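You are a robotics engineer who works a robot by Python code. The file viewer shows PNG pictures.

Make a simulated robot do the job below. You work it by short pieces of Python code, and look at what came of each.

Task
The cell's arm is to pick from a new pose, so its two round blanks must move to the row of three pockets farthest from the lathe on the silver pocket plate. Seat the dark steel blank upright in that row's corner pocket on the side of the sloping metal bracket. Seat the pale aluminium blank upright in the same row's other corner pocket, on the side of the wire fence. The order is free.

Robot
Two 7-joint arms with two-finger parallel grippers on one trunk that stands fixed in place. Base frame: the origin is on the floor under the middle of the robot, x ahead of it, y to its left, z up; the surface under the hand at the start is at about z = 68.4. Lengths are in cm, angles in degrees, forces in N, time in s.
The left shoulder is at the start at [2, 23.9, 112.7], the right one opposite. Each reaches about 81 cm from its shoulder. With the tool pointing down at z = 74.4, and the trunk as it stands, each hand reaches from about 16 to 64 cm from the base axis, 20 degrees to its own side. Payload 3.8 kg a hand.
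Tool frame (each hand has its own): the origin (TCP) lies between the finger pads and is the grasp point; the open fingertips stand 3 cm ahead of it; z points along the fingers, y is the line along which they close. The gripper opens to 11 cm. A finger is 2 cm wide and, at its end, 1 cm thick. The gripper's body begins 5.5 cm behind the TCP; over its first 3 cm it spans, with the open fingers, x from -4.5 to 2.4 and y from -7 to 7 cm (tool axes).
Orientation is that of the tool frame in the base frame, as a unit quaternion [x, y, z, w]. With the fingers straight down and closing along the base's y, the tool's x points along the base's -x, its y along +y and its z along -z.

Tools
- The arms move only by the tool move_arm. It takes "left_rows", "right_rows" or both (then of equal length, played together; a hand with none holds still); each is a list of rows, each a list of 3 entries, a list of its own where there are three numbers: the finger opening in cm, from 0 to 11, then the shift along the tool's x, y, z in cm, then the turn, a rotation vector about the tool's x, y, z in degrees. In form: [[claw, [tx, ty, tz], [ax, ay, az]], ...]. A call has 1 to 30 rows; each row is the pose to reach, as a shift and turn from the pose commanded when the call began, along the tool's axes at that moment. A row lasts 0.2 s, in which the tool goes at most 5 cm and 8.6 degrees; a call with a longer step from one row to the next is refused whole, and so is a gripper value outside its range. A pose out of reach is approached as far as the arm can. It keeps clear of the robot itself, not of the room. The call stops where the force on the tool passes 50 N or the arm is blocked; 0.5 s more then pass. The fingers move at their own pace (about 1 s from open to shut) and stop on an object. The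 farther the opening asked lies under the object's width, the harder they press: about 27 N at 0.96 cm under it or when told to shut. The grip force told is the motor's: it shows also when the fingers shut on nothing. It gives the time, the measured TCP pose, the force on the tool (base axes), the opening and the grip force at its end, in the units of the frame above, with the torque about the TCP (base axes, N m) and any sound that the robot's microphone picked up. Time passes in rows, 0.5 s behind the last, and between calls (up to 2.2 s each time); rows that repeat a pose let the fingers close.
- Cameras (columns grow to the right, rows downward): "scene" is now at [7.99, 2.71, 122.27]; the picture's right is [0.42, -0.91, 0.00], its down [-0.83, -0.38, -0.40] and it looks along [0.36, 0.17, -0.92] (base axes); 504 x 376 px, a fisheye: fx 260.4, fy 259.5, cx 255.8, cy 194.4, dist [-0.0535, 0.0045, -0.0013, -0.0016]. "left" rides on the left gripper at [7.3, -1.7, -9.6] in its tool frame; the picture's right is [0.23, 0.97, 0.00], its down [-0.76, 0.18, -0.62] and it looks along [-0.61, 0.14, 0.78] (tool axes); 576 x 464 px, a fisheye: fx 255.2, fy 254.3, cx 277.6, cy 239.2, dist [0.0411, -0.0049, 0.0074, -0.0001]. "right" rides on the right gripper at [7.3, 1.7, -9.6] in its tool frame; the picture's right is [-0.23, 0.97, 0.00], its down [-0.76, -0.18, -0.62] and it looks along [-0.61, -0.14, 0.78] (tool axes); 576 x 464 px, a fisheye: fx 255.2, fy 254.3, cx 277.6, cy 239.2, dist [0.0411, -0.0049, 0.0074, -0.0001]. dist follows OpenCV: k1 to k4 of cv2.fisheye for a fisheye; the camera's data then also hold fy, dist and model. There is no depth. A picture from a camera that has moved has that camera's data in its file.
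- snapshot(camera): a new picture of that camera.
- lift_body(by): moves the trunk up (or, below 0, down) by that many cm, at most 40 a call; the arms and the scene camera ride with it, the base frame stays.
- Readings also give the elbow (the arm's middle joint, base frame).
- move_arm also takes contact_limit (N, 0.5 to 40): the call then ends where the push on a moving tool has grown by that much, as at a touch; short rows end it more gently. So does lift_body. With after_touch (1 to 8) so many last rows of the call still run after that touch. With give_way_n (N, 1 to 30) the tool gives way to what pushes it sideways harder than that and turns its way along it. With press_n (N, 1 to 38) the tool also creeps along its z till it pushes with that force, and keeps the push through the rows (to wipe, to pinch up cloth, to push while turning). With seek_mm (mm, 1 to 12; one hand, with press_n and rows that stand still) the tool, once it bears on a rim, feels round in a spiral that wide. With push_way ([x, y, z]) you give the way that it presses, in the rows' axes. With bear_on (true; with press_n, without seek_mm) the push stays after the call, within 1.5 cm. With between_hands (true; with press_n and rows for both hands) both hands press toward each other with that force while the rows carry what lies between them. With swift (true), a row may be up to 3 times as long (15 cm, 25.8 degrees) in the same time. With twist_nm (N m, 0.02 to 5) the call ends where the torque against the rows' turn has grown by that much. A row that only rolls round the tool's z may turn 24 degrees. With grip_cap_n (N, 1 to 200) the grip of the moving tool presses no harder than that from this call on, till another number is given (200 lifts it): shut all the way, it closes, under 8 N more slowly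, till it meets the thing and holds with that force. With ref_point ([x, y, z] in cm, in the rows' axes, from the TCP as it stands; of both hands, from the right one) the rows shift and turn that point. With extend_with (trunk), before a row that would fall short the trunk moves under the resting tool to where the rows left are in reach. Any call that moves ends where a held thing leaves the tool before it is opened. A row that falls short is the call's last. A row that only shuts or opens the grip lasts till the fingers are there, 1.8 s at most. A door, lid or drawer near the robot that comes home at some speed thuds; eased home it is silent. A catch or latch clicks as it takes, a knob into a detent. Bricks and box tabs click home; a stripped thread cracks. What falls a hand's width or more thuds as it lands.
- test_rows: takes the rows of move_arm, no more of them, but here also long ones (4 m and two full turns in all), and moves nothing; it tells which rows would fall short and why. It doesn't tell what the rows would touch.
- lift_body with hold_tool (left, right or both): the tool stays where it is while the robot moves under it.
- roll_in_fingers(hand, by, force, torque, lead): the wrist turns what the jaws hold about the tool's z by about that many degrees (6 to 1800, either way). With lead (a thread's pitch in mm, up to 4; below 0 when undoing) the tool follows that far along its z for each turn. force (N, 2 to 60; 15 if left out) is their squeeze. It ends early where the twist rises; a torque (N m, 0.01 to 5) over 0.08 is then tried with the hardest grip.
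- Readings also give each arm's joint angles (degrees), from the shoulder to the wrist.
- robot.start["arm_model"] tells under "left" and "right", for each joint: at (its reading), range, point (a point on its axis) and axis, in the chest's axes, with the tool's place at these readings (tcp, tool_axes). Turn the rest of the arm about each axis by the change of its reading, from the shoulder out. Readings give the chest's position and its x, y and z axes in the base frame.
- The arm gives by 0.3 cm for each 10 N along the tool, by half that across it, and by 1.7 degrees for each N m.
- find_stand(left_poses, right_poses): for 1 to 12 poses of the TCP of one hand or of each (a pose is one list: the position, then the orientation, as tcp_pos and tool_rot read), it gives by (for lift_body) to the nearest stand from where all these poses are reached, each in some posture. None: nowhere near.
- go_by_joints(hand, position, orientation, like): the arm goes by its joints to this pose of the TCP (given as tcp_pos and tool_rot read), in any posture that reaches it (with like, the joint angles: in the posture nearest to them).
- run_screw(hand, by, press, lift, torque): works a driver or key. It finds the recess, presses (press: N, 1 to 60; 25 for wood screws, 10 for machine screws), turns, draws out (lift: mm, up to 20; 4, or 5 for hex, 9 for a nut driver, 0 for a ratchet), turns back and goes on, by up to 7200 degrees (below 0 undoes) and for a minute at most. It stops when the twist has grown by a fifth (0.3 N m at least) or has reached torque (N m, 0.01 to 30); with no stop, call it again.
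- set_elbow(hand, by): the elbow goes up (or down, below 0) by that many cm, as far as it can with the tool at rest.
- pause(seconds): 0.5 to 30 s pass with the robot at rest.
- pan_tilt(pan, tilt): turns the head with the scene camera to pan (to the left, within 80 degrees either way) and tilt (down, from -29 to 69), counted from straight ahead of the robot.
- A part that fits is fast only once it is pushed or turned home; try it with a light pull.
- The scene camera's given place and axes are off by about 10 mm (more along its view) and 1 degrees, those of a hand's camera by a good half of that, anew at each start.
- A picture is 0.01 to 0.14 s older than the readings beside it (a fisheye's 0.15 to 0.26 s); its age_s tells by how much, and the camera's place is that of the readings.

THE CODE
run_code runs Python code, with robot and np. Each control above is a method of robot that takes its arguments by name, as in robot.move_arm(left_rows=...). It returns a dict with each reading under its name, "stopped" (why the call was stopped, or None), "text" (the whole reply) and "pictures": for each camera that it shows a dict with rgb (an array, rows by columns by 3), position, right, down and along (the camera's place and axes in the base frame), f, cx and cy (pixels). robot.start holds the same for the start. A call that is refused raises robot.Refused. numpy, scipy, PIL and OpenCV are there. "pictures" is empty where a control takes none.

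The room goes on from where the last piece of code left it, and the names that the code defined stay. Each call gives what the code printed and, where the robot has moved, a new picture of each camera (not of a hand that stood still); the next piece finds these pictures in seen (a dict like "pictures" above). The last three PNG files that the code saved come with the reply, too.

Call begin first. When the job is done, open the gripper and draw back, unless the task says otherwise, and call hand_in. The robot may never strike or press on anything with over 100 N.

Request:
begin()

```text
The code runs in /workdir/runs/start0.
clock: 0.0
left_tcp_pos: [46.6, 23.95, 96.7]
left_tool_rot: [0.0, 1.0, -0.001, 0.0]
left_force: [0.5, -1.2, 0.1]
left_ft_torque: [0.01, 0.01, 0.02]
left_grip_width: 11.02
left_gripper_force: 0.1
left_joint angles: [75.0, 44.2, -64.0, 99.3, -98.5, 106.8, -128.6]
left_elbow: [26.52, 44.61, 107.44]
right_tcp_pos: [48.41, -5.24, 96.44]
right_tool_rot: [0.0, 1.0, -0.001, 0.0]
right_force: [0.2, -0.8, 0.5]
right_ft_torque: [0.01, -0.01, 0.03]
right_grip_width: 11.0
right_gripper_force: 0.0
right_joint angles: [88.9, 18.0, -83.6, 84.0, -91.7, 95.9, -114.0]
right_elbow: [33.52, -31.08, 112.43]
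trunk travel left (down, up): [-22.4, 34.6]
chest position: [0.07, -0.07, 112.66]
chest axes: [[1.0, -0.0002, 0.0], [0.0002, 1.0, 0.0], [0.0, 0.0, 1.0]]
head pan, tilt: [24.7, 66.5]
at 0 s; pictures: scene, right, left
```

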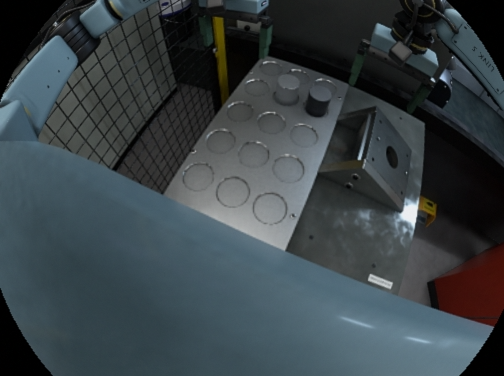

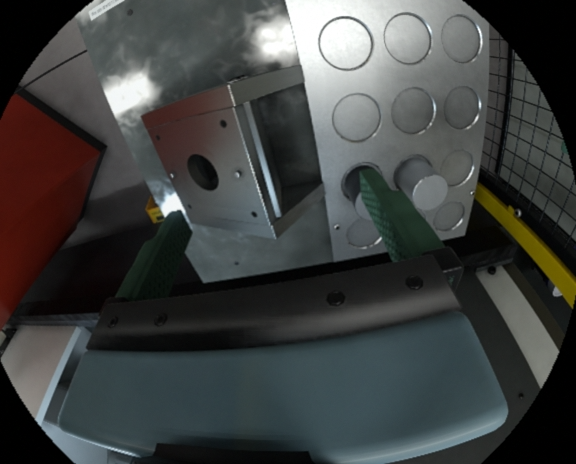

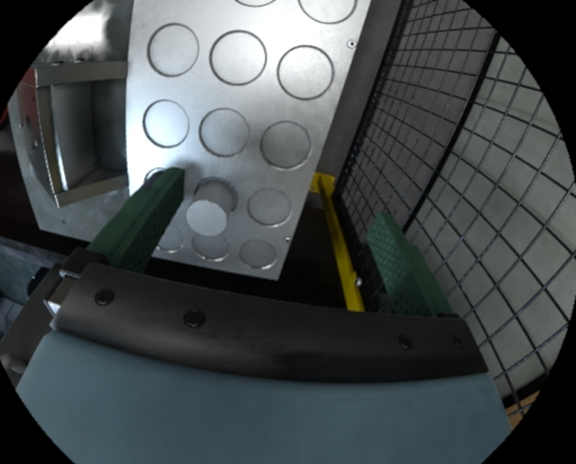

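```python
import cv2, os
from PIL import Image
print(os.getcwd())
st=robot.start
for k,v in st.items():
    if k not in('pictures','text'): print(k, v)
for c,p in st['pictures'].items():
    print(c,{k:v for k,v in p.items() if k!='rgb'})
def save(p,name,s=2,box=None,gamma=1.0):
    im=p['rgb'] if isinstance(p,dict) else p
    im=np.asarray(im)
    if box: im=im[box[1]:box[3],box[0]:box[2]]
    im=cv2.resize(im,None,fx=s,fy=s,interpolation=cv2.INTER_CUBIC)
    if gamma!=1: im=(255*(im/255.)**gamma).astype(np.uint8)
    Image.fromarray(im).save(name)
for c in st['pictures']: save(st['pictures'][c],c+'0.png',2.5,gamma=0.7)
```

```text
/workdir/runs/start0
stopped None
clock 0.0
left_tcp_pos [46.6, 23.95, 96.7]
left_tool_rot [0.0, 1.0, -0.001, 0.0]
left_force [0.5, -1.2, 0.1]
left_ft_torque [0.01, 0.01, 0.02]
left_grip_width 11.02
left_gripper_force 0.1
left_joint angles [75.0, 44.2, -64.0, 99.3, -98.5, 106.8, -128.6]
left_elbow [26.52, 44.61, 107.44]
right_tcp_pos [48.41, -5.24, 96.44]
right_tool_rot [0.0, 1.0, -0.001, 0.0]
right_force [0.2, -0.8, 0.5]
right_ft_torque [0.01, -0.01, 0.03]
right_grip_width 11.0
right_gripper_force 0.0
right_joint angles [88.9, 18.0, -83.6, 84.0, -91.7, 95.9, -114.0]
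right_elbow [33.52, -31.08, 112.43]
trunk travel left (down, up) [-22.4, 34.6]
chest position [0.07, -0.07, 112.66]
chest axes [[1.0, -0.0002, 0.0], [0.0002, 1.0, 0.0], [0.0, 0.0, 1.0]]
head pan, tilt [24.7, 66.5]
arm_model {'left': {'at': [75.0, 44.17, -63.95, 99.29, -98.49, 106.78, -128.58], 'range': [[-66.0, 170.0], [-23.0, 147.0], [-147.0, 147.0], [2.0, 144.0], [-164.0, 164.0], [-115.0, 115.0], [-172.0, 172.0]], 'point': [[2.0, 16.98, 0.0], [2.0, 23.88, 0.0], [8.7, 30.62, -1.8], [26.46, 44.44, -5.21], [34.51, 39.04, -2.88], [46.6, 23.89, 2.96], [46.6, 23.89, -2.54]], 'axis': [[0.0, -1.0, 0.0], [0.2589, 0.0, 0.9659], [-0.6928, -0.6968, 0.1857], [0.063, -0.315, -0.947], [-0.5971, 0.7485, -0.2886], [0.7816, 0.6237, 0.0004], [-0.0003, -0.0003, 1.0]], 'slides': [False, False, False, False, False, False, False], 'tcp': [46.6, 23.9, -16.04], 'tool_axes': [[-1.0, -0.0001, -0.0003], [-0.0001, 1.0, 0.0003], [0.0003, 0.0003, -1.0]]}, 'right': {'at': [88.89, 17.96, -83.58, 84.03, -91.68, 95.94, -114.0], 'range': [[-66.0, 170.0], [-23.0, 147.0], [-147.0, 147.0], [2.0, 144.0], [-164.0, 164.0], [-115.0, 115.0], [-172.0, 172.0]], 'point': [[2.0, -16.98, 0.0], [2.0, -23.88, 0.0], [11.2, -26.86, -0.18], [33.58, -31.03, -0.28], [40.14, -23.58, 0.62], [48.36, -5.2, 2.71], [48.36, -5.2, -2.79]], 'axis': [[0.0, -1.0, 0.0], [-0.0193, 0.0, -0.9998], [0.9511, -0.3084, -0.0184], [-0.0153, -0.1064, 0.9942], [0.4059, 0.9081, 0.1034], [-0.913, 0.408, 0.0001], [-0.0001, 0.0, -1.0]], 'slides': [False, False, False, False, False, False, False], 'tcp': [48.35, -5.2, -16.29], 'tool_axes': [[-1.0, 0.0014, 0.0001], [0.0014, 1.0, 0.0], [-0.0001, 0.0, -1.0]]}}
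scene {'position': array([  7.99,   2.71, 122.27]), 'right': array([ 0.4182, -0.9084,  0.    ]), 'down': array([-0.8331, -0.3836, -0.3985]), 'along': array([ 0.362 ,  0.1667, -0.9172]), 'f': 260.4, 'cx': 255.8, 'cy': 194.4, 'fy': 259.5, 'dist': array([-0.0535,  0.0045, -0.0013, -0.0016]), 'model': 'fisheye', 'age_s': 0.234}
right {'position': array([ 40.95,  -3.63, 105.99]), 'right': array([2.274e-01, 9.738e-01, 1.000e-04]), 'down': array([ 0.7612, -0.1777,  0.6237]), 'along': array([ 0.6074, -0.1418, -0.7816]), 'f': 255.2, 'cx': 277.6, 'cy': 239.2, 'fy': 254.3, 'dist': array([ 0.0411, -0.0049,  0.0074, -0.0001]), 'model': 'fisheye', 'age_s': 0.187}
left {'position': array([ 39.39,  22.27, 106.13]), 'right': array([-2.262e-01,  9.741e-01,  5.000e-04]), 'down': array([0.7618, 0.1765, 0.6233]), 'along': array([ 0.607 ,  0.1414, -0.782 ]), 'f': 255.2, 'cx': 277.6, 'cy': 239.2, 'fy': 254.3, 'dist': array([ 0.0411, -0.0049,  0.0074, -0.0001]), 'model': 'fisheye', 'age_s': 0.191}
at 0 s; pictures: scene0.png, right0.png, left0.png
```

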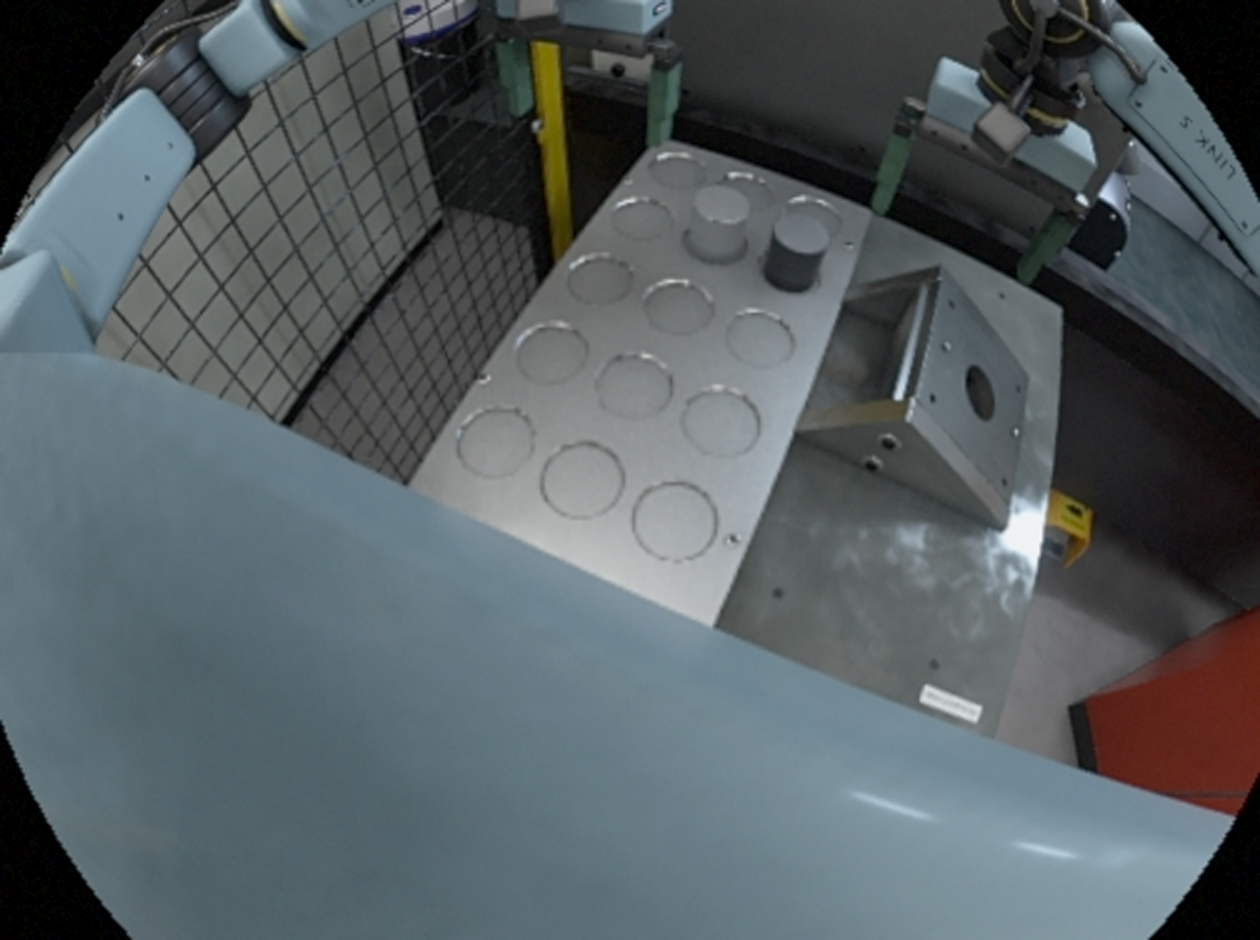

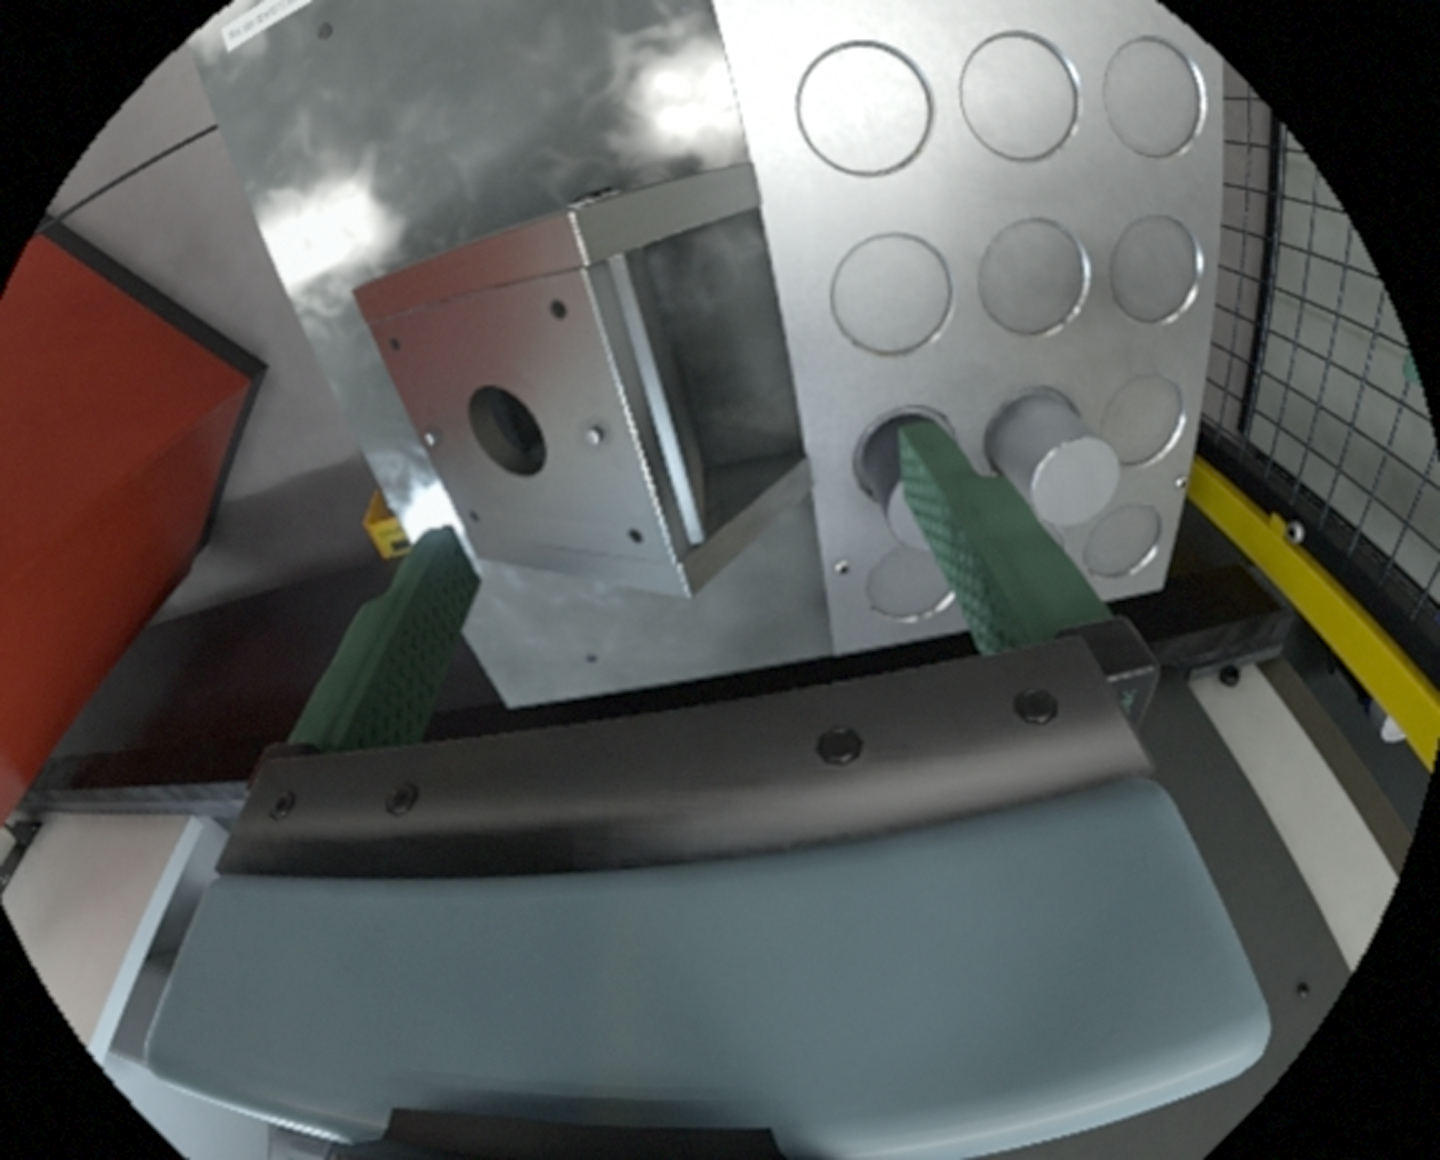

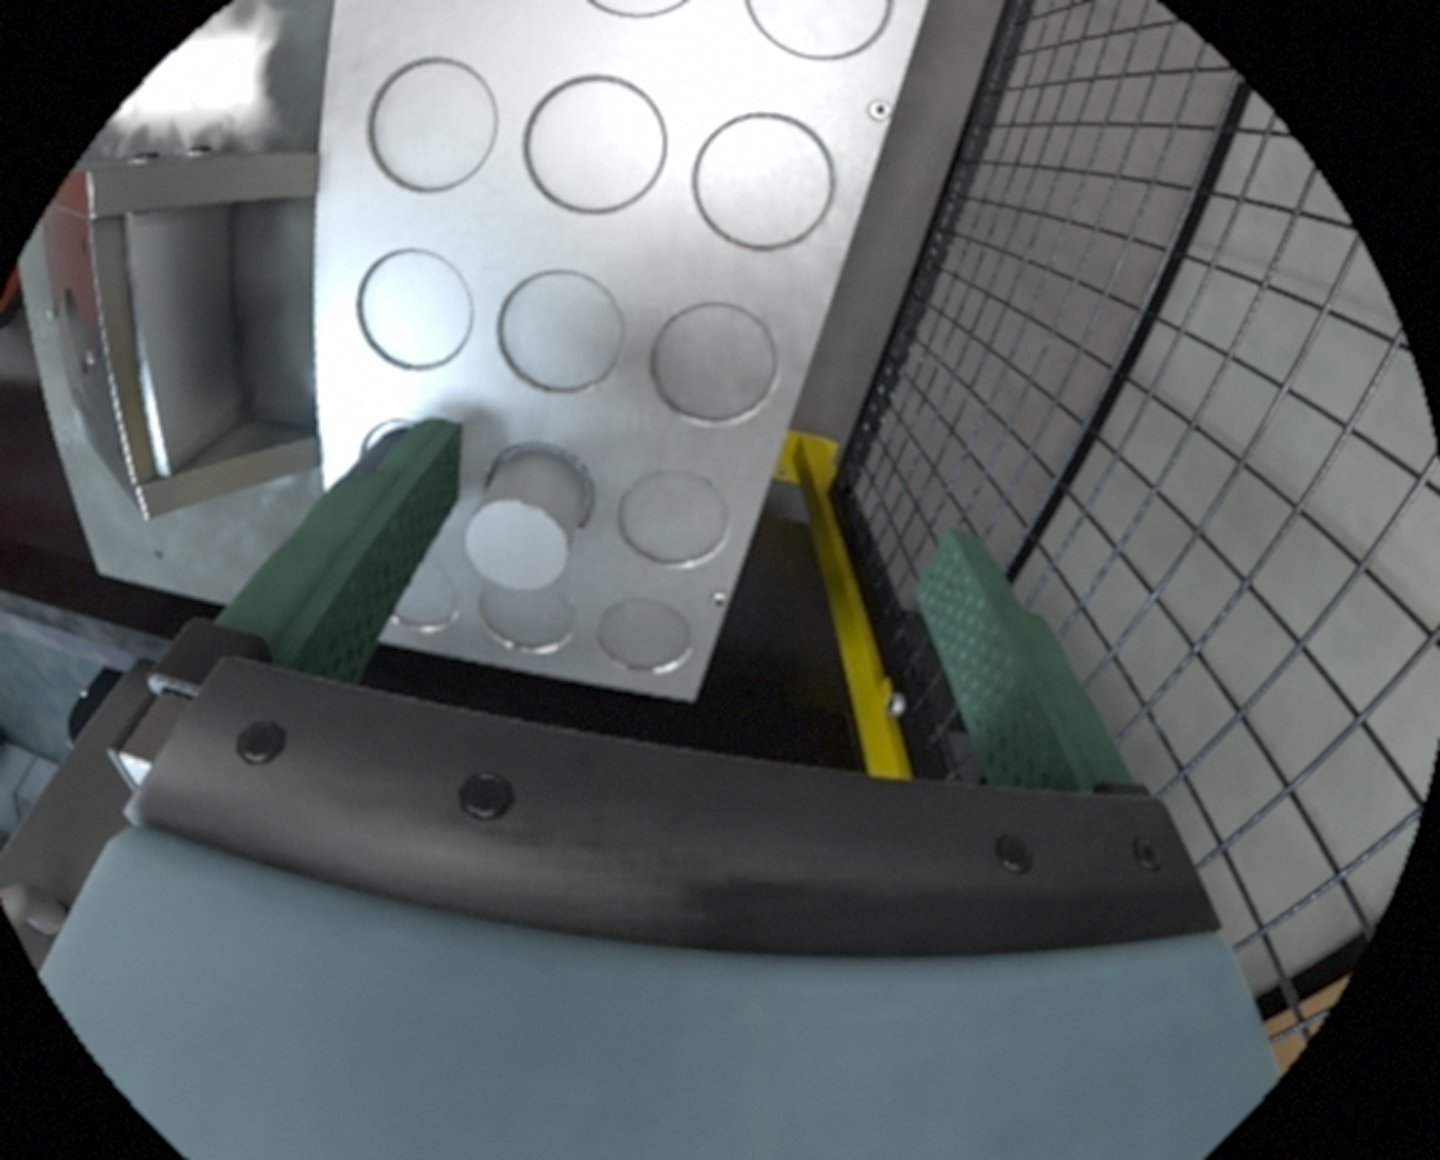

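```python
from scipy.spatial.transform import Rotation as Rot
def Kof(p): return np.array([[p['f'],0,p['cx']],[0,p['fy'],p['cy']],[0,0,1.]])
def Rof(p):
    M=np.stack([p['right'],p['down'],p['along']],1)
    u,s,vt=np.linalg.svd(M); return u@vt
def rays(p,uv):
    uv=np.atleast_2d(np.asarray(uv,float))
    x=(uv[:,0]-p['cx'])/p['f']; y=(uv[:,1]-p['cy'])/p['fy']
    td=np.hypot(x,y); th=td.copy(); k=p['dist']
    for _ in range(20):
        f=th*(1+k[0]*th**2+k[1]*th**4+k[2]*th**6+k[3]*th**8)-td
        df=1+3*k[0]*th**2+5*k[1]*th**4+7*k[2]*th**6+9*k[3]*th**8
        th=th-f/df
    s=np.sin(th)/np.maximum(td,1e-9)
    d=np.stack([x*s,y*s,np.cos(th)],1)
    return d@Rof(p).T
def onz(p,uv,z):
    d=rays(p,uv); t=(z-p['position'][2])/d[:,2]
    return p['position']+d*t[:,None]
def proj(p,P):
    P=np.atleast_2d(np.asarray(P,float))
    c=(P-p['position'])@Rof(p)
    r=np.hypot(c[:,0],c[:,1]); th=np.arctan2(r,c[:,2]); k=p['dist']
    td=th*(1+k[0]*th**2+k[1]*th**4+k[2]*th**6+k[3]*th**8)
    s=td/np.maximum(r,1e-9)
    return np.stack([p['cx']+p['f']*c[:,0]*s,p['cy']+p['fy']*c[:,1]*s],1)
def ortho(p,z,xr=(10,70),yr=(-10,35),s=20):
    xs=np.arange(xr[1],xr[0],-1/s); ys=np.arange(yr[1],yr[0],-1/s)
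    Y,X=np.meshgrid(ys,xs)
    uv=proj(p,np.stack([X.ravel(),Y.ravel(),np.full(X.size,z)],1)).astype(np.float32)
    return cv2.remap(np.asarray(p['rgb']),uv[:,0].reshape(X.shape),uv[:,1].reshape(X.shape),cv2.INTER_CUBIC)
P0=st['pictures']
print(onz(P0['scene'],np.array([[495,442],[582,479],[675,520],[550,352],[634,385],[721,421],[600,279],[678,306],[760,338],[641,217],[715,243],[793,274],[677,170]])/2.5,68.4).round(1))
print(onz(P0['left'],np.array([[433,125],[595,144],[764,181],[415,309],[561,330],[714,361],[540,490],[674,518],[644,635]])/2.5,68.4).round(1))
print(onz(P0['right'],np.array([[865,108],[1020,96],[1155,96],[892,293],[1034,276],[1156,268],[1143,420],[1123,540]])/2.5,68.4).round(1))
r=robot.pan_tilt(pan=0,tilt=20); s1=robot.snapshot(camera='scene'); save(s1['pictures']['scene'],'a.png',2,gamma=0.7)
r=robot.pan_tilt(pan=-45,tilt=30); s1=robot.snapshot(camera='scene'); save(s1['pictures']['scene'],'b.png',2,gamma=0.7)
r=robot.pan_tilt(pan=50,tilt=30); s1=robot.snapshot(camera='scene'); save(s1['pictures']['scene'],'c.png',2,gamma=0.7)
r=robot.pan_tilt(pan=20,tilt=62)
```

```text
[[27.7 26.9 68.4]
 [27.7 17.5 68.4]
 [27.6  8.3 68.4]
 [39.  27.  68.4]
 [38.8 17.5 68.4]
 [38.7  8.3 68.4]
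 [50.1 26.9 68.4]
 [50.  17.5 68.4]
 [49.8  8.2 68.4]
 [61.4 27.1 68.4]
 [61.  17.4 68.4]
 [60.5  7.7 68.4]
 [72.2 26.9 68.4]]
[[39.4  7.6 68.4]
 [39.4 16.8 68.4]
 [39.5 26.2 68.4]
 [50.5  7.5 68.4]
 [50.5 16.8 68.4]
 [50.6 26.1 68.4]
 [61.8 16.7 68.4]
 [62.1 26.1 68.4]
 [73.3 26.1 68.4]]
[[39.6  6.  68.4]
 [39.5 15.2 68.4]
 [39.4 24.5 68.4]
 [50.4  6.1 68.4]
 [50.4 15.3 68.4]
 [50.4 24.6 68.4]
 [61.5 24.6 68.4]
 [72.2 24.6 68.4]]
at 7 s; pictures: scene, a.png, b.png, c.png
```

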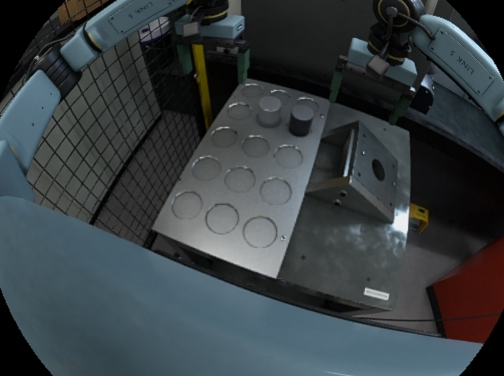

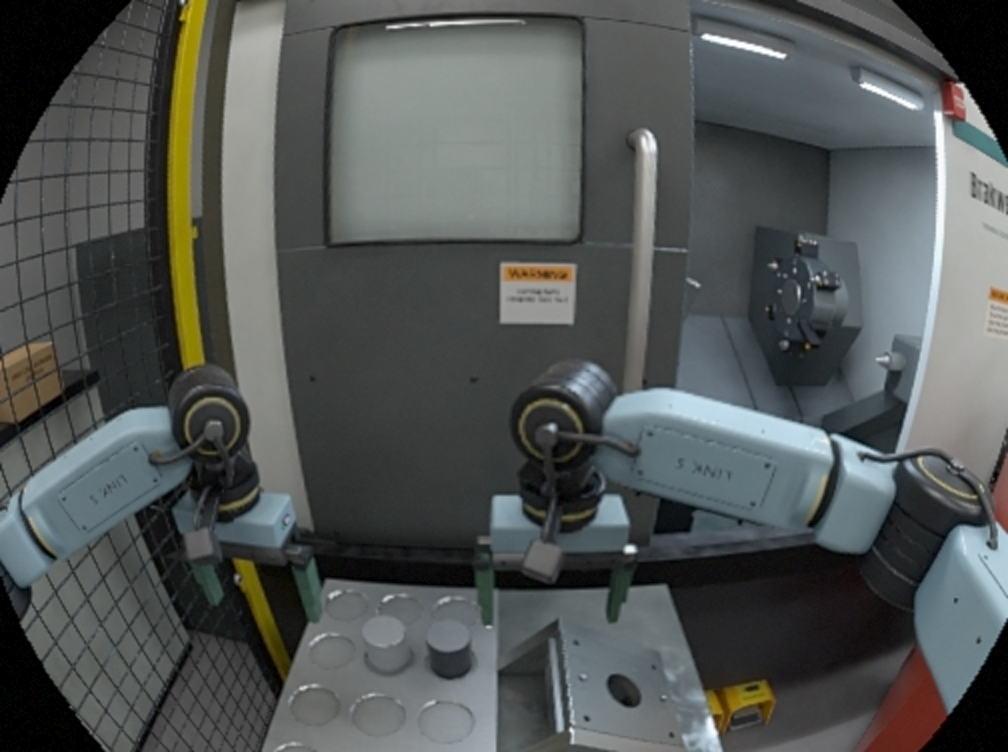

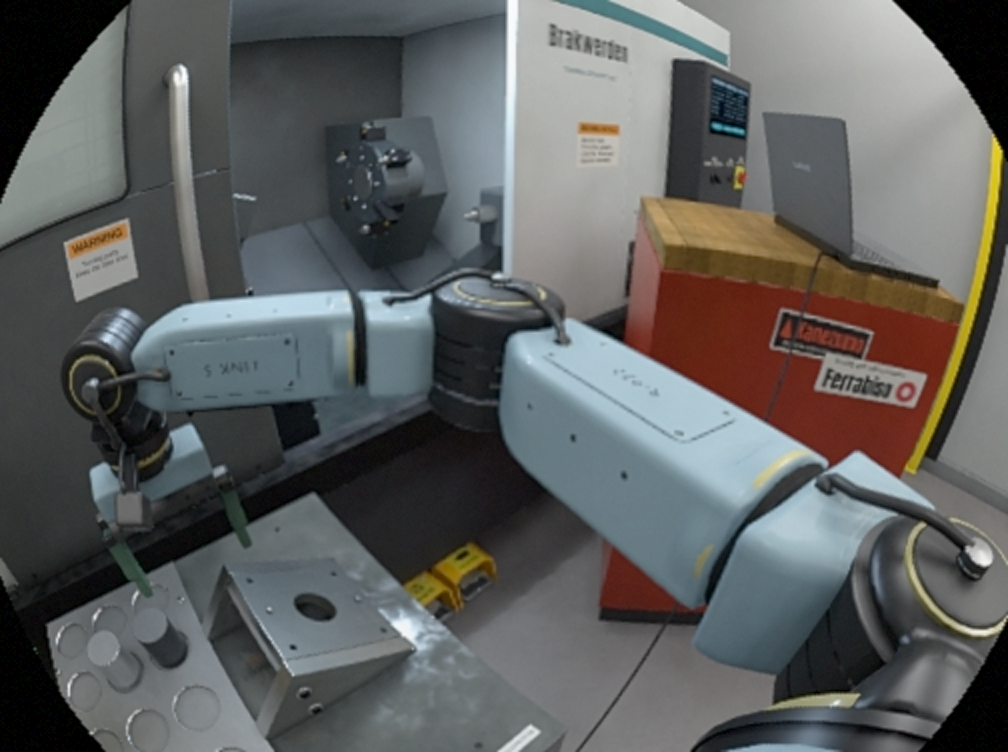

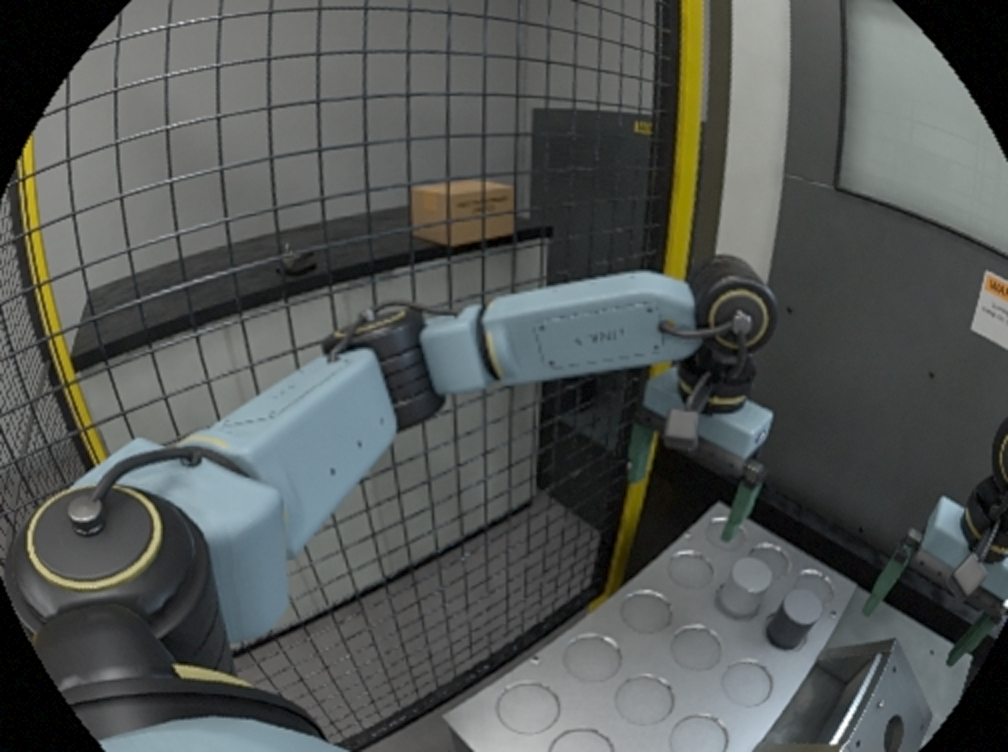

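```python
for z in (0,10,15):
    print(z,onz(P0['left'],np.array([[1010,10],[950,200],[850,470]])/2.5,z).round(1).tolist(), onz(P0['scene'],np.array([[440,225],[290,420]])/2.5,z).round(1).tolist())
def tri(obs):
    A=np.zeros((3,3));b=np.zeros(3)
    for p,uv in obs:
        d=rays(p,uv)[0];M=np.eye(3)-np.outer(d,d);A+=M;b+=M@p['position']
    X=np.linalg.solve(A,b)
    return X,[ (proj(p,X)[0]-uv).round(1) for p,uv in obs]
print('alu top',tri([(P0['left'],np.array([517,544])/2.5),(P0['right'],np.array([1076,480])/2.5),(P0['scene'],np.array([720,204])/2.5)]))
print('pocket',tri([(P0['left'],np.array([561,330])/2.5),(P0['right'],np.array([1034,276])/2.5),(P0['scene'],np.array([678,306])/2.5)]))
print('bracket apex near',tri([(P0['left'],np.array([88,172])/2.5),(P0['right'],np.array([570,207])/2.5),(P0['scene'],np.array([908,420])/2.5)]))
print('bracket apex far',tri([(P0['left'],np.array([147,518])/2.5),(P0['right'],np.array([692,597])/2.5),(P0['scene'],np.array([940,268])/2.5)]))
print('bolt on post',tri([(P0['left'],np.array([897,704])/2.5),(P0['right'],np.array([1294,531])/2.5),(P0['scene'],np.array([537,126])/2.5)]))
ims=[ortho(p,68.4,(15,82),(-10,35),14) for p in (P0['left'],P0['right'],seen['scene'])]
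save(np.hstack(ims),'o.png',1,gamma=0.8)
```

```text
0 [[-0.5, 62.3, 0.0], [33.2, 62.8, 0.0], [85.1, 63.1, 0.0]] [[106.1, 110.0, 0.0], [36.5, 110.1, 0.0]]
10 [[3.3, 58.5, 10.0], [33.7, 59.0, 10.0], [80.7, 59.2, 10.0]] [[98.0, 101.3, 10.0], [34.2, 101.3, 10.0]]
15 [[5.2, 56.6, 15.0], [34.0, 57.1, 15.0], [78.6, 57.3, 15.0]] [[94.0, 96.9, 15.0], [33.0, 96.9, 15.0]]
alu top (array([62.6332051 , 16.88232861, 73.40773977]), [array([ 3.4, -1.6]), array([3.4, 0.5]), array([3.5, 0.7])])
pocket (array([50.90938155, 16.88647697, 66.94792215]), [array([2.2, 0.1]), array([4.4, 0.3]), array([3.3, 1.8])])
bracket apex near (array([41.28798357, -8.31917101, 77.58021682]), [array([ 2.9, -1.2]), array([ 6.2, -3.6]), array([ 4.9, -0.2])])
bracket apex far (array([62.42168425, -8.15599865, 77.61817369]), [array([ 2.4, -2.6]), array([ 4.2, -3.5]), array([ 4.2, -1.6])])
bolt on post (array([81.39915279, 54.08662497, 62.646537  ]), [array([ 1.1, -2.2]), array([1.4, 2.9]), array([0.8, 0.8])])
at 7 s; pictures: o.png
```

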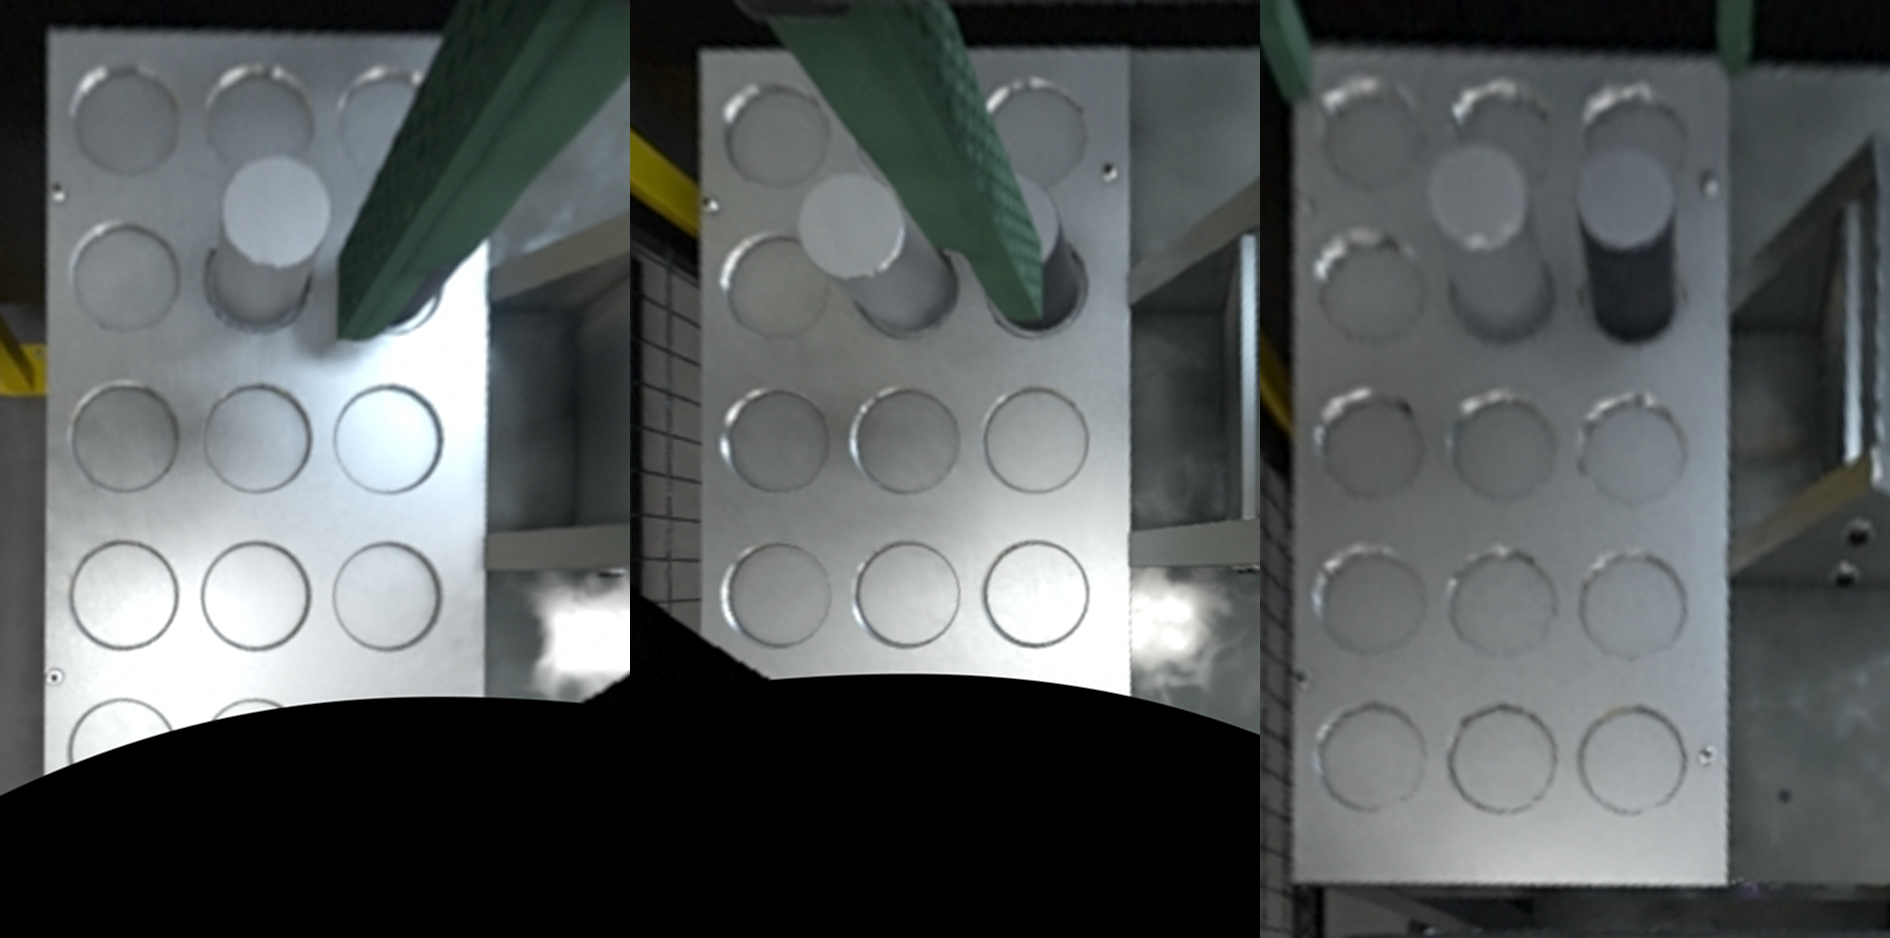

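```python
print('red cab',onz(P0['right'],np.array([[265,365],[45,220]])/2.5,0).round(1))
last=dict(st)
def upd(r):
    global last
    for k,v in r.items():
        if k not in ('pictures',): last[k]=v
    return r
def pose(h): return np.array(last[h+'_tcp_pos'],float), Rot.from_quat(last[h+'_tool_rot'])
DOWN=Rot.from_quat([0,1,0,0])
def ori(yaw=0,tilt=0):
    # tilt>0: fingers point forward (along yaw) and down
    return Rot.from_euler('z',yaw,degrees=True)*Rot.from_euler('y',-tilt,degrees=True)*DOWN
def mkrows(h,pos,R=None,grip=None,step=2.5,astep=5,frm=None,hold=0):
    p0,R0=pose(h) if frm is None else frm
    if R is None: R=R0
    d=R0.inv().apply(np.array(pos,float)-p0); rv=np.degrees((R0.inv()*R).as_rotvec())
    n=int(max(1,np.ceil(np.linalg.norm(d)/step),np.ceil(np.linalg.norm(rv)/astep)))
    g=G[h] if grip is None else grip
    rows=[[g,(d*i/n).tolist(),(rv*i/n).tolist()] for i in range(1,n+1)]
    return rows+[rows[-1]]*hold
G={'left':11.,'right':11.}
def rep(h):
    p,R=pose(h)
    print(h,'t',last['clock'],'p',p,'z',R.apply([0,0,1]).round(3),'y',R.apply([0,1,0]).round(3),'F',last[h+'_force'],'T',last[h+'_ft_torque'],'w',last[h+'_grip_width'],last[h+'_gripper_force'],'elb',last[h+'_elbow'],'q',last[h+'_joint angles'],'chest',last['chest position'][2],'stop',last['stopped'])
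def go(h,pos,R=None,grip=None,step=2.5,astep=5,hold=0,frm=None,**kw):
    rows=mkrows(h,pos,R,grip,step,astep,frm,hold)
    if grip is not None: G[h]=grip
    r=upd(robot.move_arm(**{h+'_rows':rows},**kw)); rep(h); return r
views=[]
def snap(c):
    s=robot.snapshot(camera=c); p=dict(s['pictures'][c])
    if c!='scene': p['tcp']=pose(c)
    p['cam']=c
    views.append(p); return p
for c in ('left','right'):
    p=dict(P0[c]); p['tcp']=pose(c); p['cam']=c; views.append(p)
r=go('right',[42,-22,98],ori(0,0))
print(r['text'])
print(robot.test_rows(left_rows=mkrows('left',[61.8,7.3,84],ori(-15,20),step=5,astep=8))['text'])
```

```text
red cab [[  49.3  -89.4    0. ]
 [  -1.8 -128.1    0. ]]
right t 8.6 p [ 41.8  -21.89  97.92] z [ 0.002  0.    -1.   ] y [0. 1. 0.] F [-0.9, 0.7, -0.1] T [0.03, -0.02, 0.01] w 11.0 0.0 elb [25.26, -46.59, 112.48] q [88.0, 49.2, -79.9, 110.8, -88.2, 98.4, -118.3] chest 112.66 stop None
clock: 8.6
left_tcp_pos: [46.61, 23.97, 96.69]
left_tool_rot: [0.0, 1.0, -0.001, 0.0]
left_force: [-0.1, 0.0, 0.8]
left_ft_torque: [0.02, 0.02, -0.02]
left_grip_width: 11.02
left_gripper_force: 0.1
left_joint angles: [75.0, 44.2, -64.0, 99.3, -98.5, 106.8, -128.6]
left_elbow: [26.52, 44.61, 107.44]
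right_tcp_pos: [41.8, -21.89, 97.92]
right_tool_rot: [0.0, 1.0, 0.0, 0.001]
right_force: [-0.9, 0.7, -0.1]
right_ft_torque: [0.03, -0.02, 0.01]
right_grip_width: 11.0
right_gripper_force: 0.0
right_joint angles: [88.0, 49.2, -79.9, 110.8, -88.2, 98.4, -118.3]
right_elbow: [25.26, -46.59, 112.48]
right joints allow a turn about the tool's z of: [290.0, -50.0]
trunk travel left (down, up): [-22.4, 34.6]
chest position: [0.08, -0.05, 112.66]
chest axes: [[1.0, 0.0, -0.0001], [0.0, 1.0, -0.0002], [0.0001, 0.0002, 1.0]]
head pan, tilt: [20.1, 61.9]
every row is in reach
at 9 s; pictures: scene, right
```

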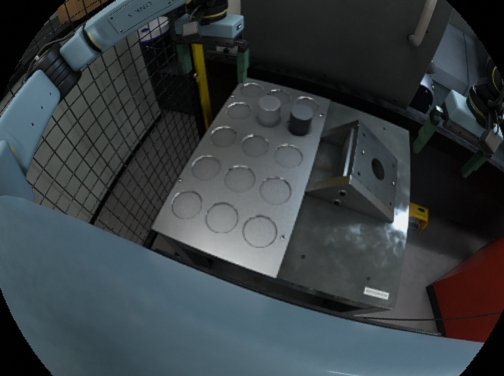

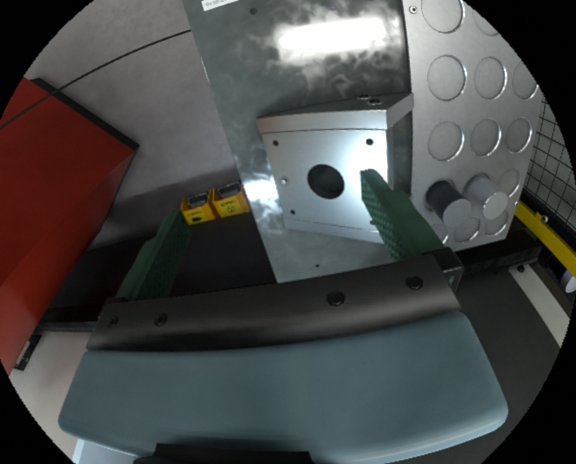

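```python
go('left',[50,13,90],ori(0,0)); a=snap('left')
go('left',[42,10,90],ori(-30,0)); b=snap('left')
go('left',[34,9,90],ori(-10,0)); c=snap('left')
save(a,'a.png',2,gamma=.8);save(b,'b.png',2,gamma=.8);save(c,'c.png',2,gamma=.8)
```

```text
left t 10.2 p [50.02 13.03 89.88] z [ 0.  0. -1.] y [0. 1. 0.] F [-0.4, -0.6, 0.1] T [-0.01, -0.01, -0.01] w 11.02 0.0 elb [31.13, 35.98, 105.57] q [74.8, 26.8, -73.6, 86.0, -104.3, 98.2, -123.8] chest 112.61 stop None
left t 11.9 p [42.    9.93 89.99] z [ 0.003  0.003 -1.   ] y [0.499 0.867 0.004] F [0.2, -0.3, 0.9] T [0.05, -0.02, 0.01] w 11.02 0.0 elb [30.68, 37.17, 105.02] q [73.8, 29.5, -76.3, 105.2, -102.5, 99.1, -136.9] chest 112.61 stop None
left t 13.1 p [34.04  9.16 90.21] z [-0.002 -0.002 -1.   ] y [ 0.175  0.985 -0.002] F [-0.8, 0.0, 0.2] T [0.03, 0.01, 0.01] w 11.02 0.2 elb [29.53, 38.32, 104.65] q [72.9, 31.7, -78.1, 121.5, -100.9, 99.7, -102.7] chest 112.74 stop None
at 13 s; pictures: scene, left, a.png, b.png, c.png
```

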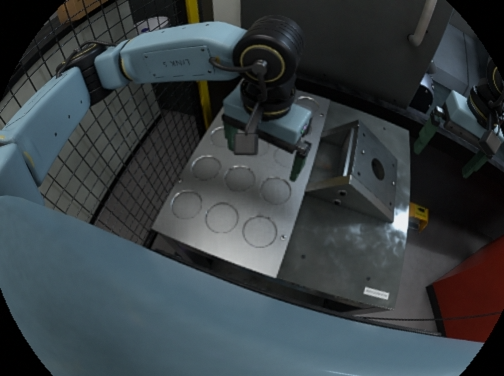

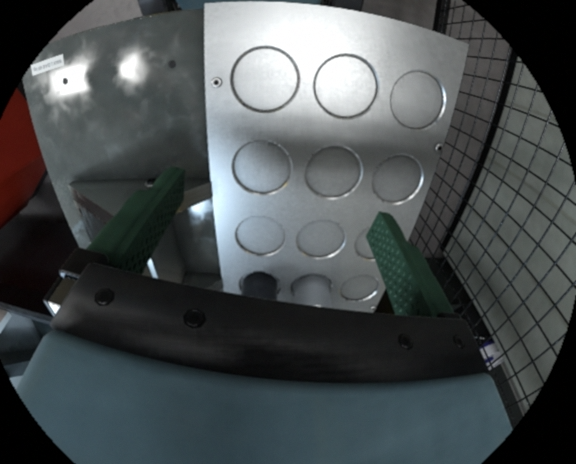

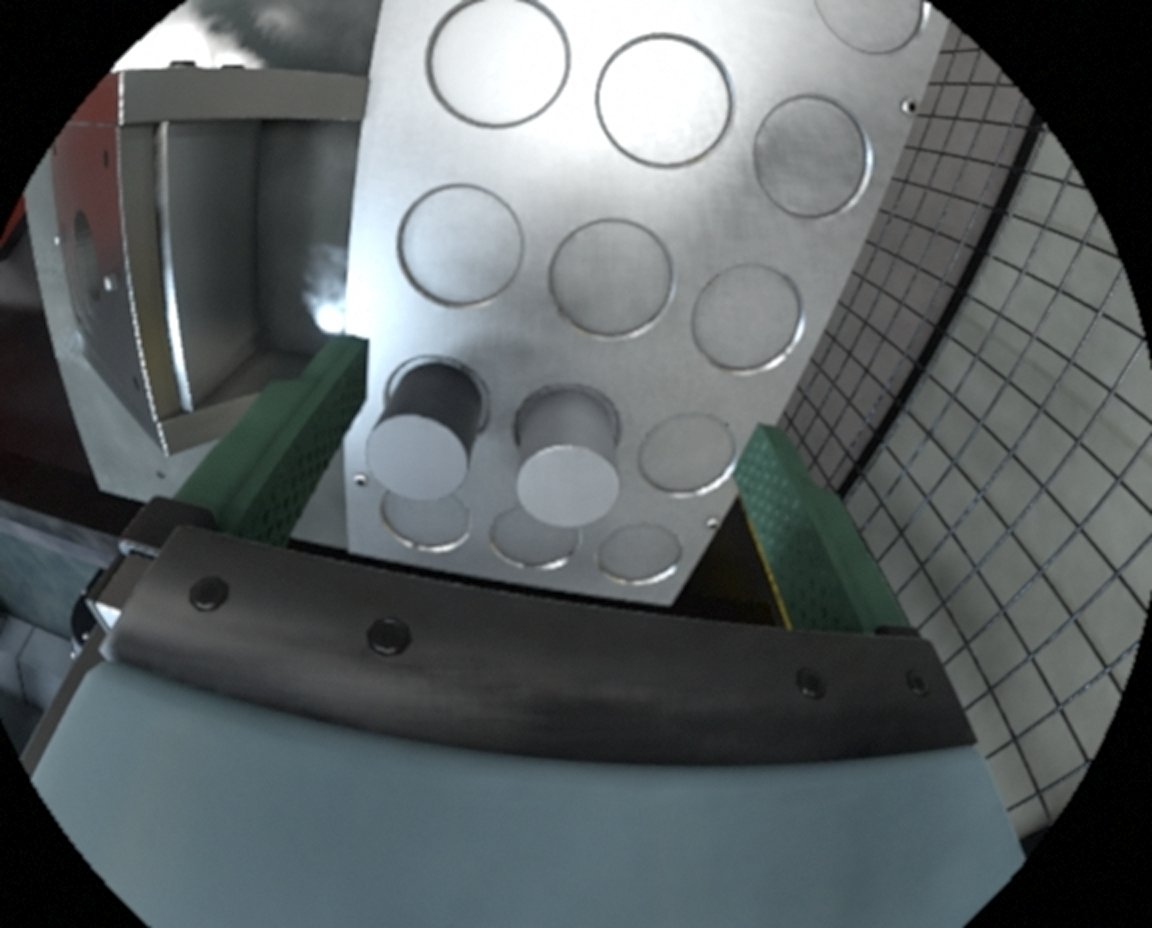

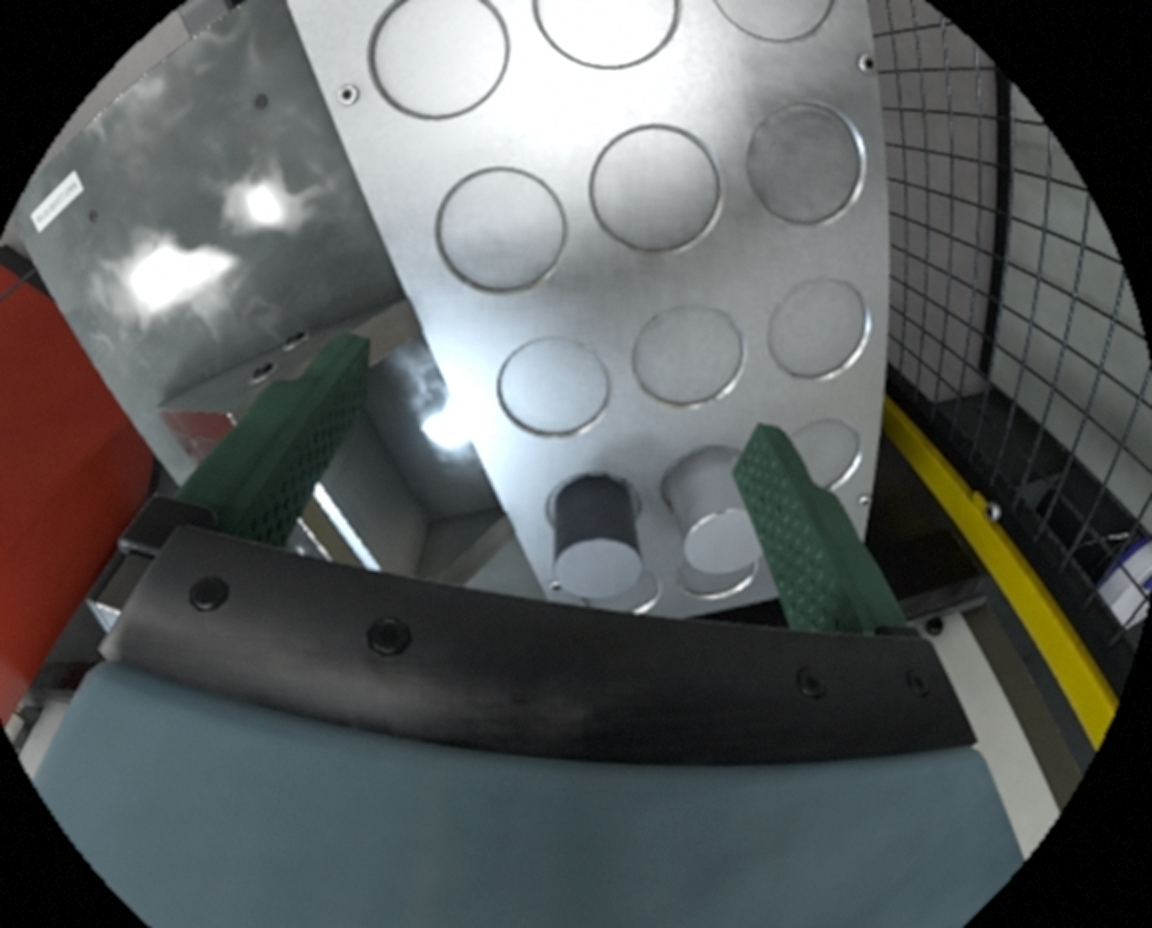

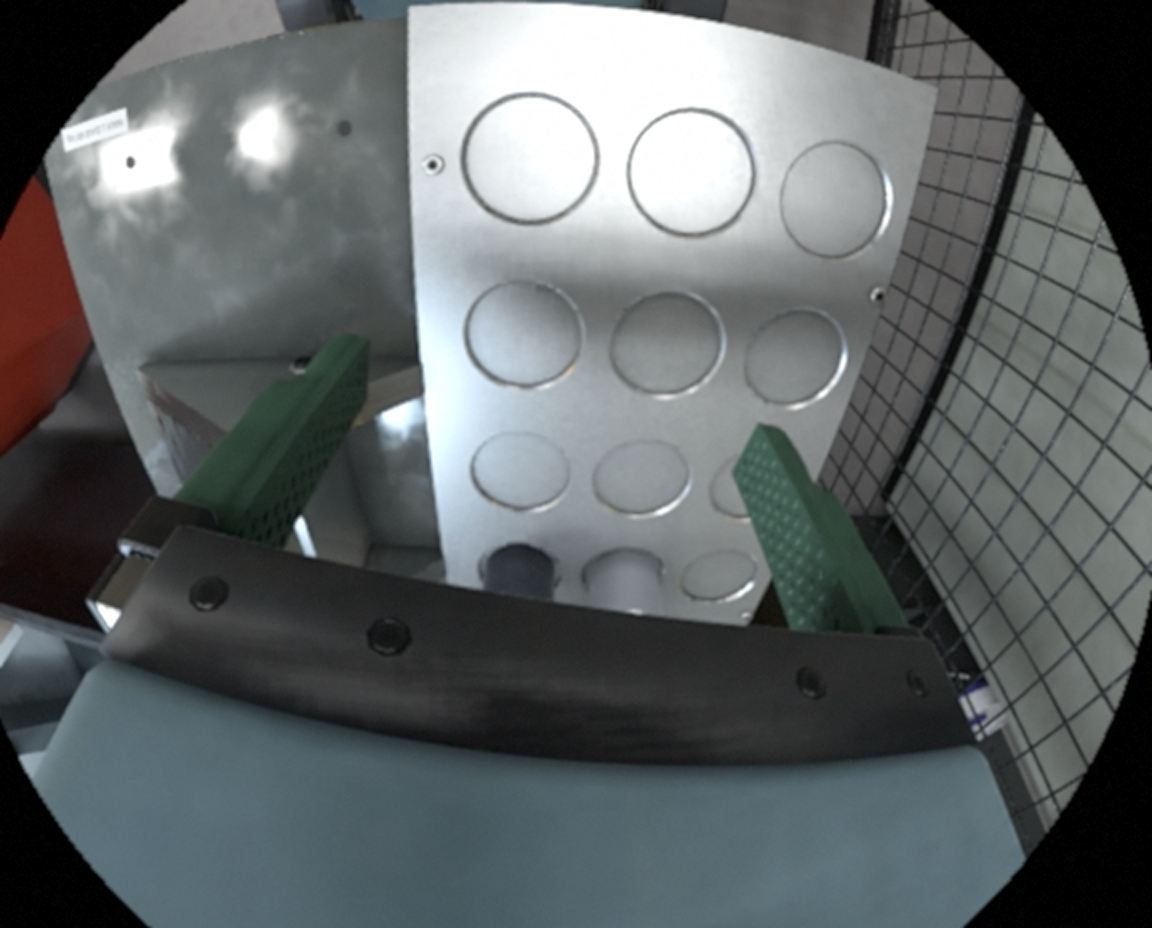

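```python
go('left',[32,13,82],ori(-55,0)); a=snap('left')
go('left',[33,13,83],ori(50,0)); b=snap('left')
go('left',[35,14,84],ori(-10,20)); c=snap('left')
go('left',[48,12,84],ori(-10,0)); d=snap('left')
go('left',[57,10,85],ori(-15,20)); e=snap('left')
save(np.hstack([a['rgb'],b['rgb']]),'a.png',1.5,gamma=.8);save(np.hstack([c['rgb'],d['rgb']]),'b.png',1.5,gamma=.8);save(e,'c.png',2,gamma=.8)
```

```text
left t 15.4 p [31.95 12.91 81.88] z [-0.004  0.002 -1.   ] y [ 0.82   0.572 -0.002] F [0.3, -1.2, -0.1] T [0.01, -0.01, -0.02] w 11.02 0.0 elb [26.63, 42.15, 102.48] q [67.4, 39.8, -88.8, 124.5, -111.6, 89.0, -150.4] chest 112.74 stop None
left t 20.1 p [33.   13.07 82.9 ] z [ 0.003 -0.005 -1.   ] y [-0.768  0.641 -0.005] F [0.5, -0.1, -0.7] T [-0.02, 0.03, -0.01] w 11.02 0.1 elb [25.41, 41.59, 98.98] q [58.0, 38.7, -75.5, 123.8, -114.2, 97.7, -49.7] chest 112.74 stop None
left t 23.1 p [34.97 13.77 84.21] z [ 0.339 -0.058 -0.939] y [0.177 0.984 0.003] F [0.0, -0.3, -0.5] T [-0.02, -0.01, -0.01] w 11.02 0.1 elb [24.83, 44.69, 102.76] q [66.3, 45.1, -88.2, 133.5, -132.2, 86.6, -101.7] chest 112.74 stop None
left t 24.8 p [47.98 12.08 83.99] z [-0.008  0.001 -1.   ] y [ 0.175  0.985 -0.001] F [0.1, 0.2, 0.4] T [-0.01, 0.01, 0.0] w 11.02 0.0 elb [30.92, 36.28, 104.59] q [73.5, 27.9, -83.4, 88.3, -104.2, 88.6, -130.2] chest 112.74 stop None
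left t 26.4 p [57.04 10.16 85.05] z [ 0.334 -0.087 -0.938] y [0.254 0.967 0.001] F [-0.3, -0.6, -0.2] T [-0.01, 0.02, 0.0] w 11.02 0.0 elb [31.44, 34.58, 104.91] q [74.6, 24.6, -83.6, 80.5, -117.4, 72.5, -136.9] chest 112.74 stop None
at 26 s; pictures: scene, left, a.png, b.png, c.png
```

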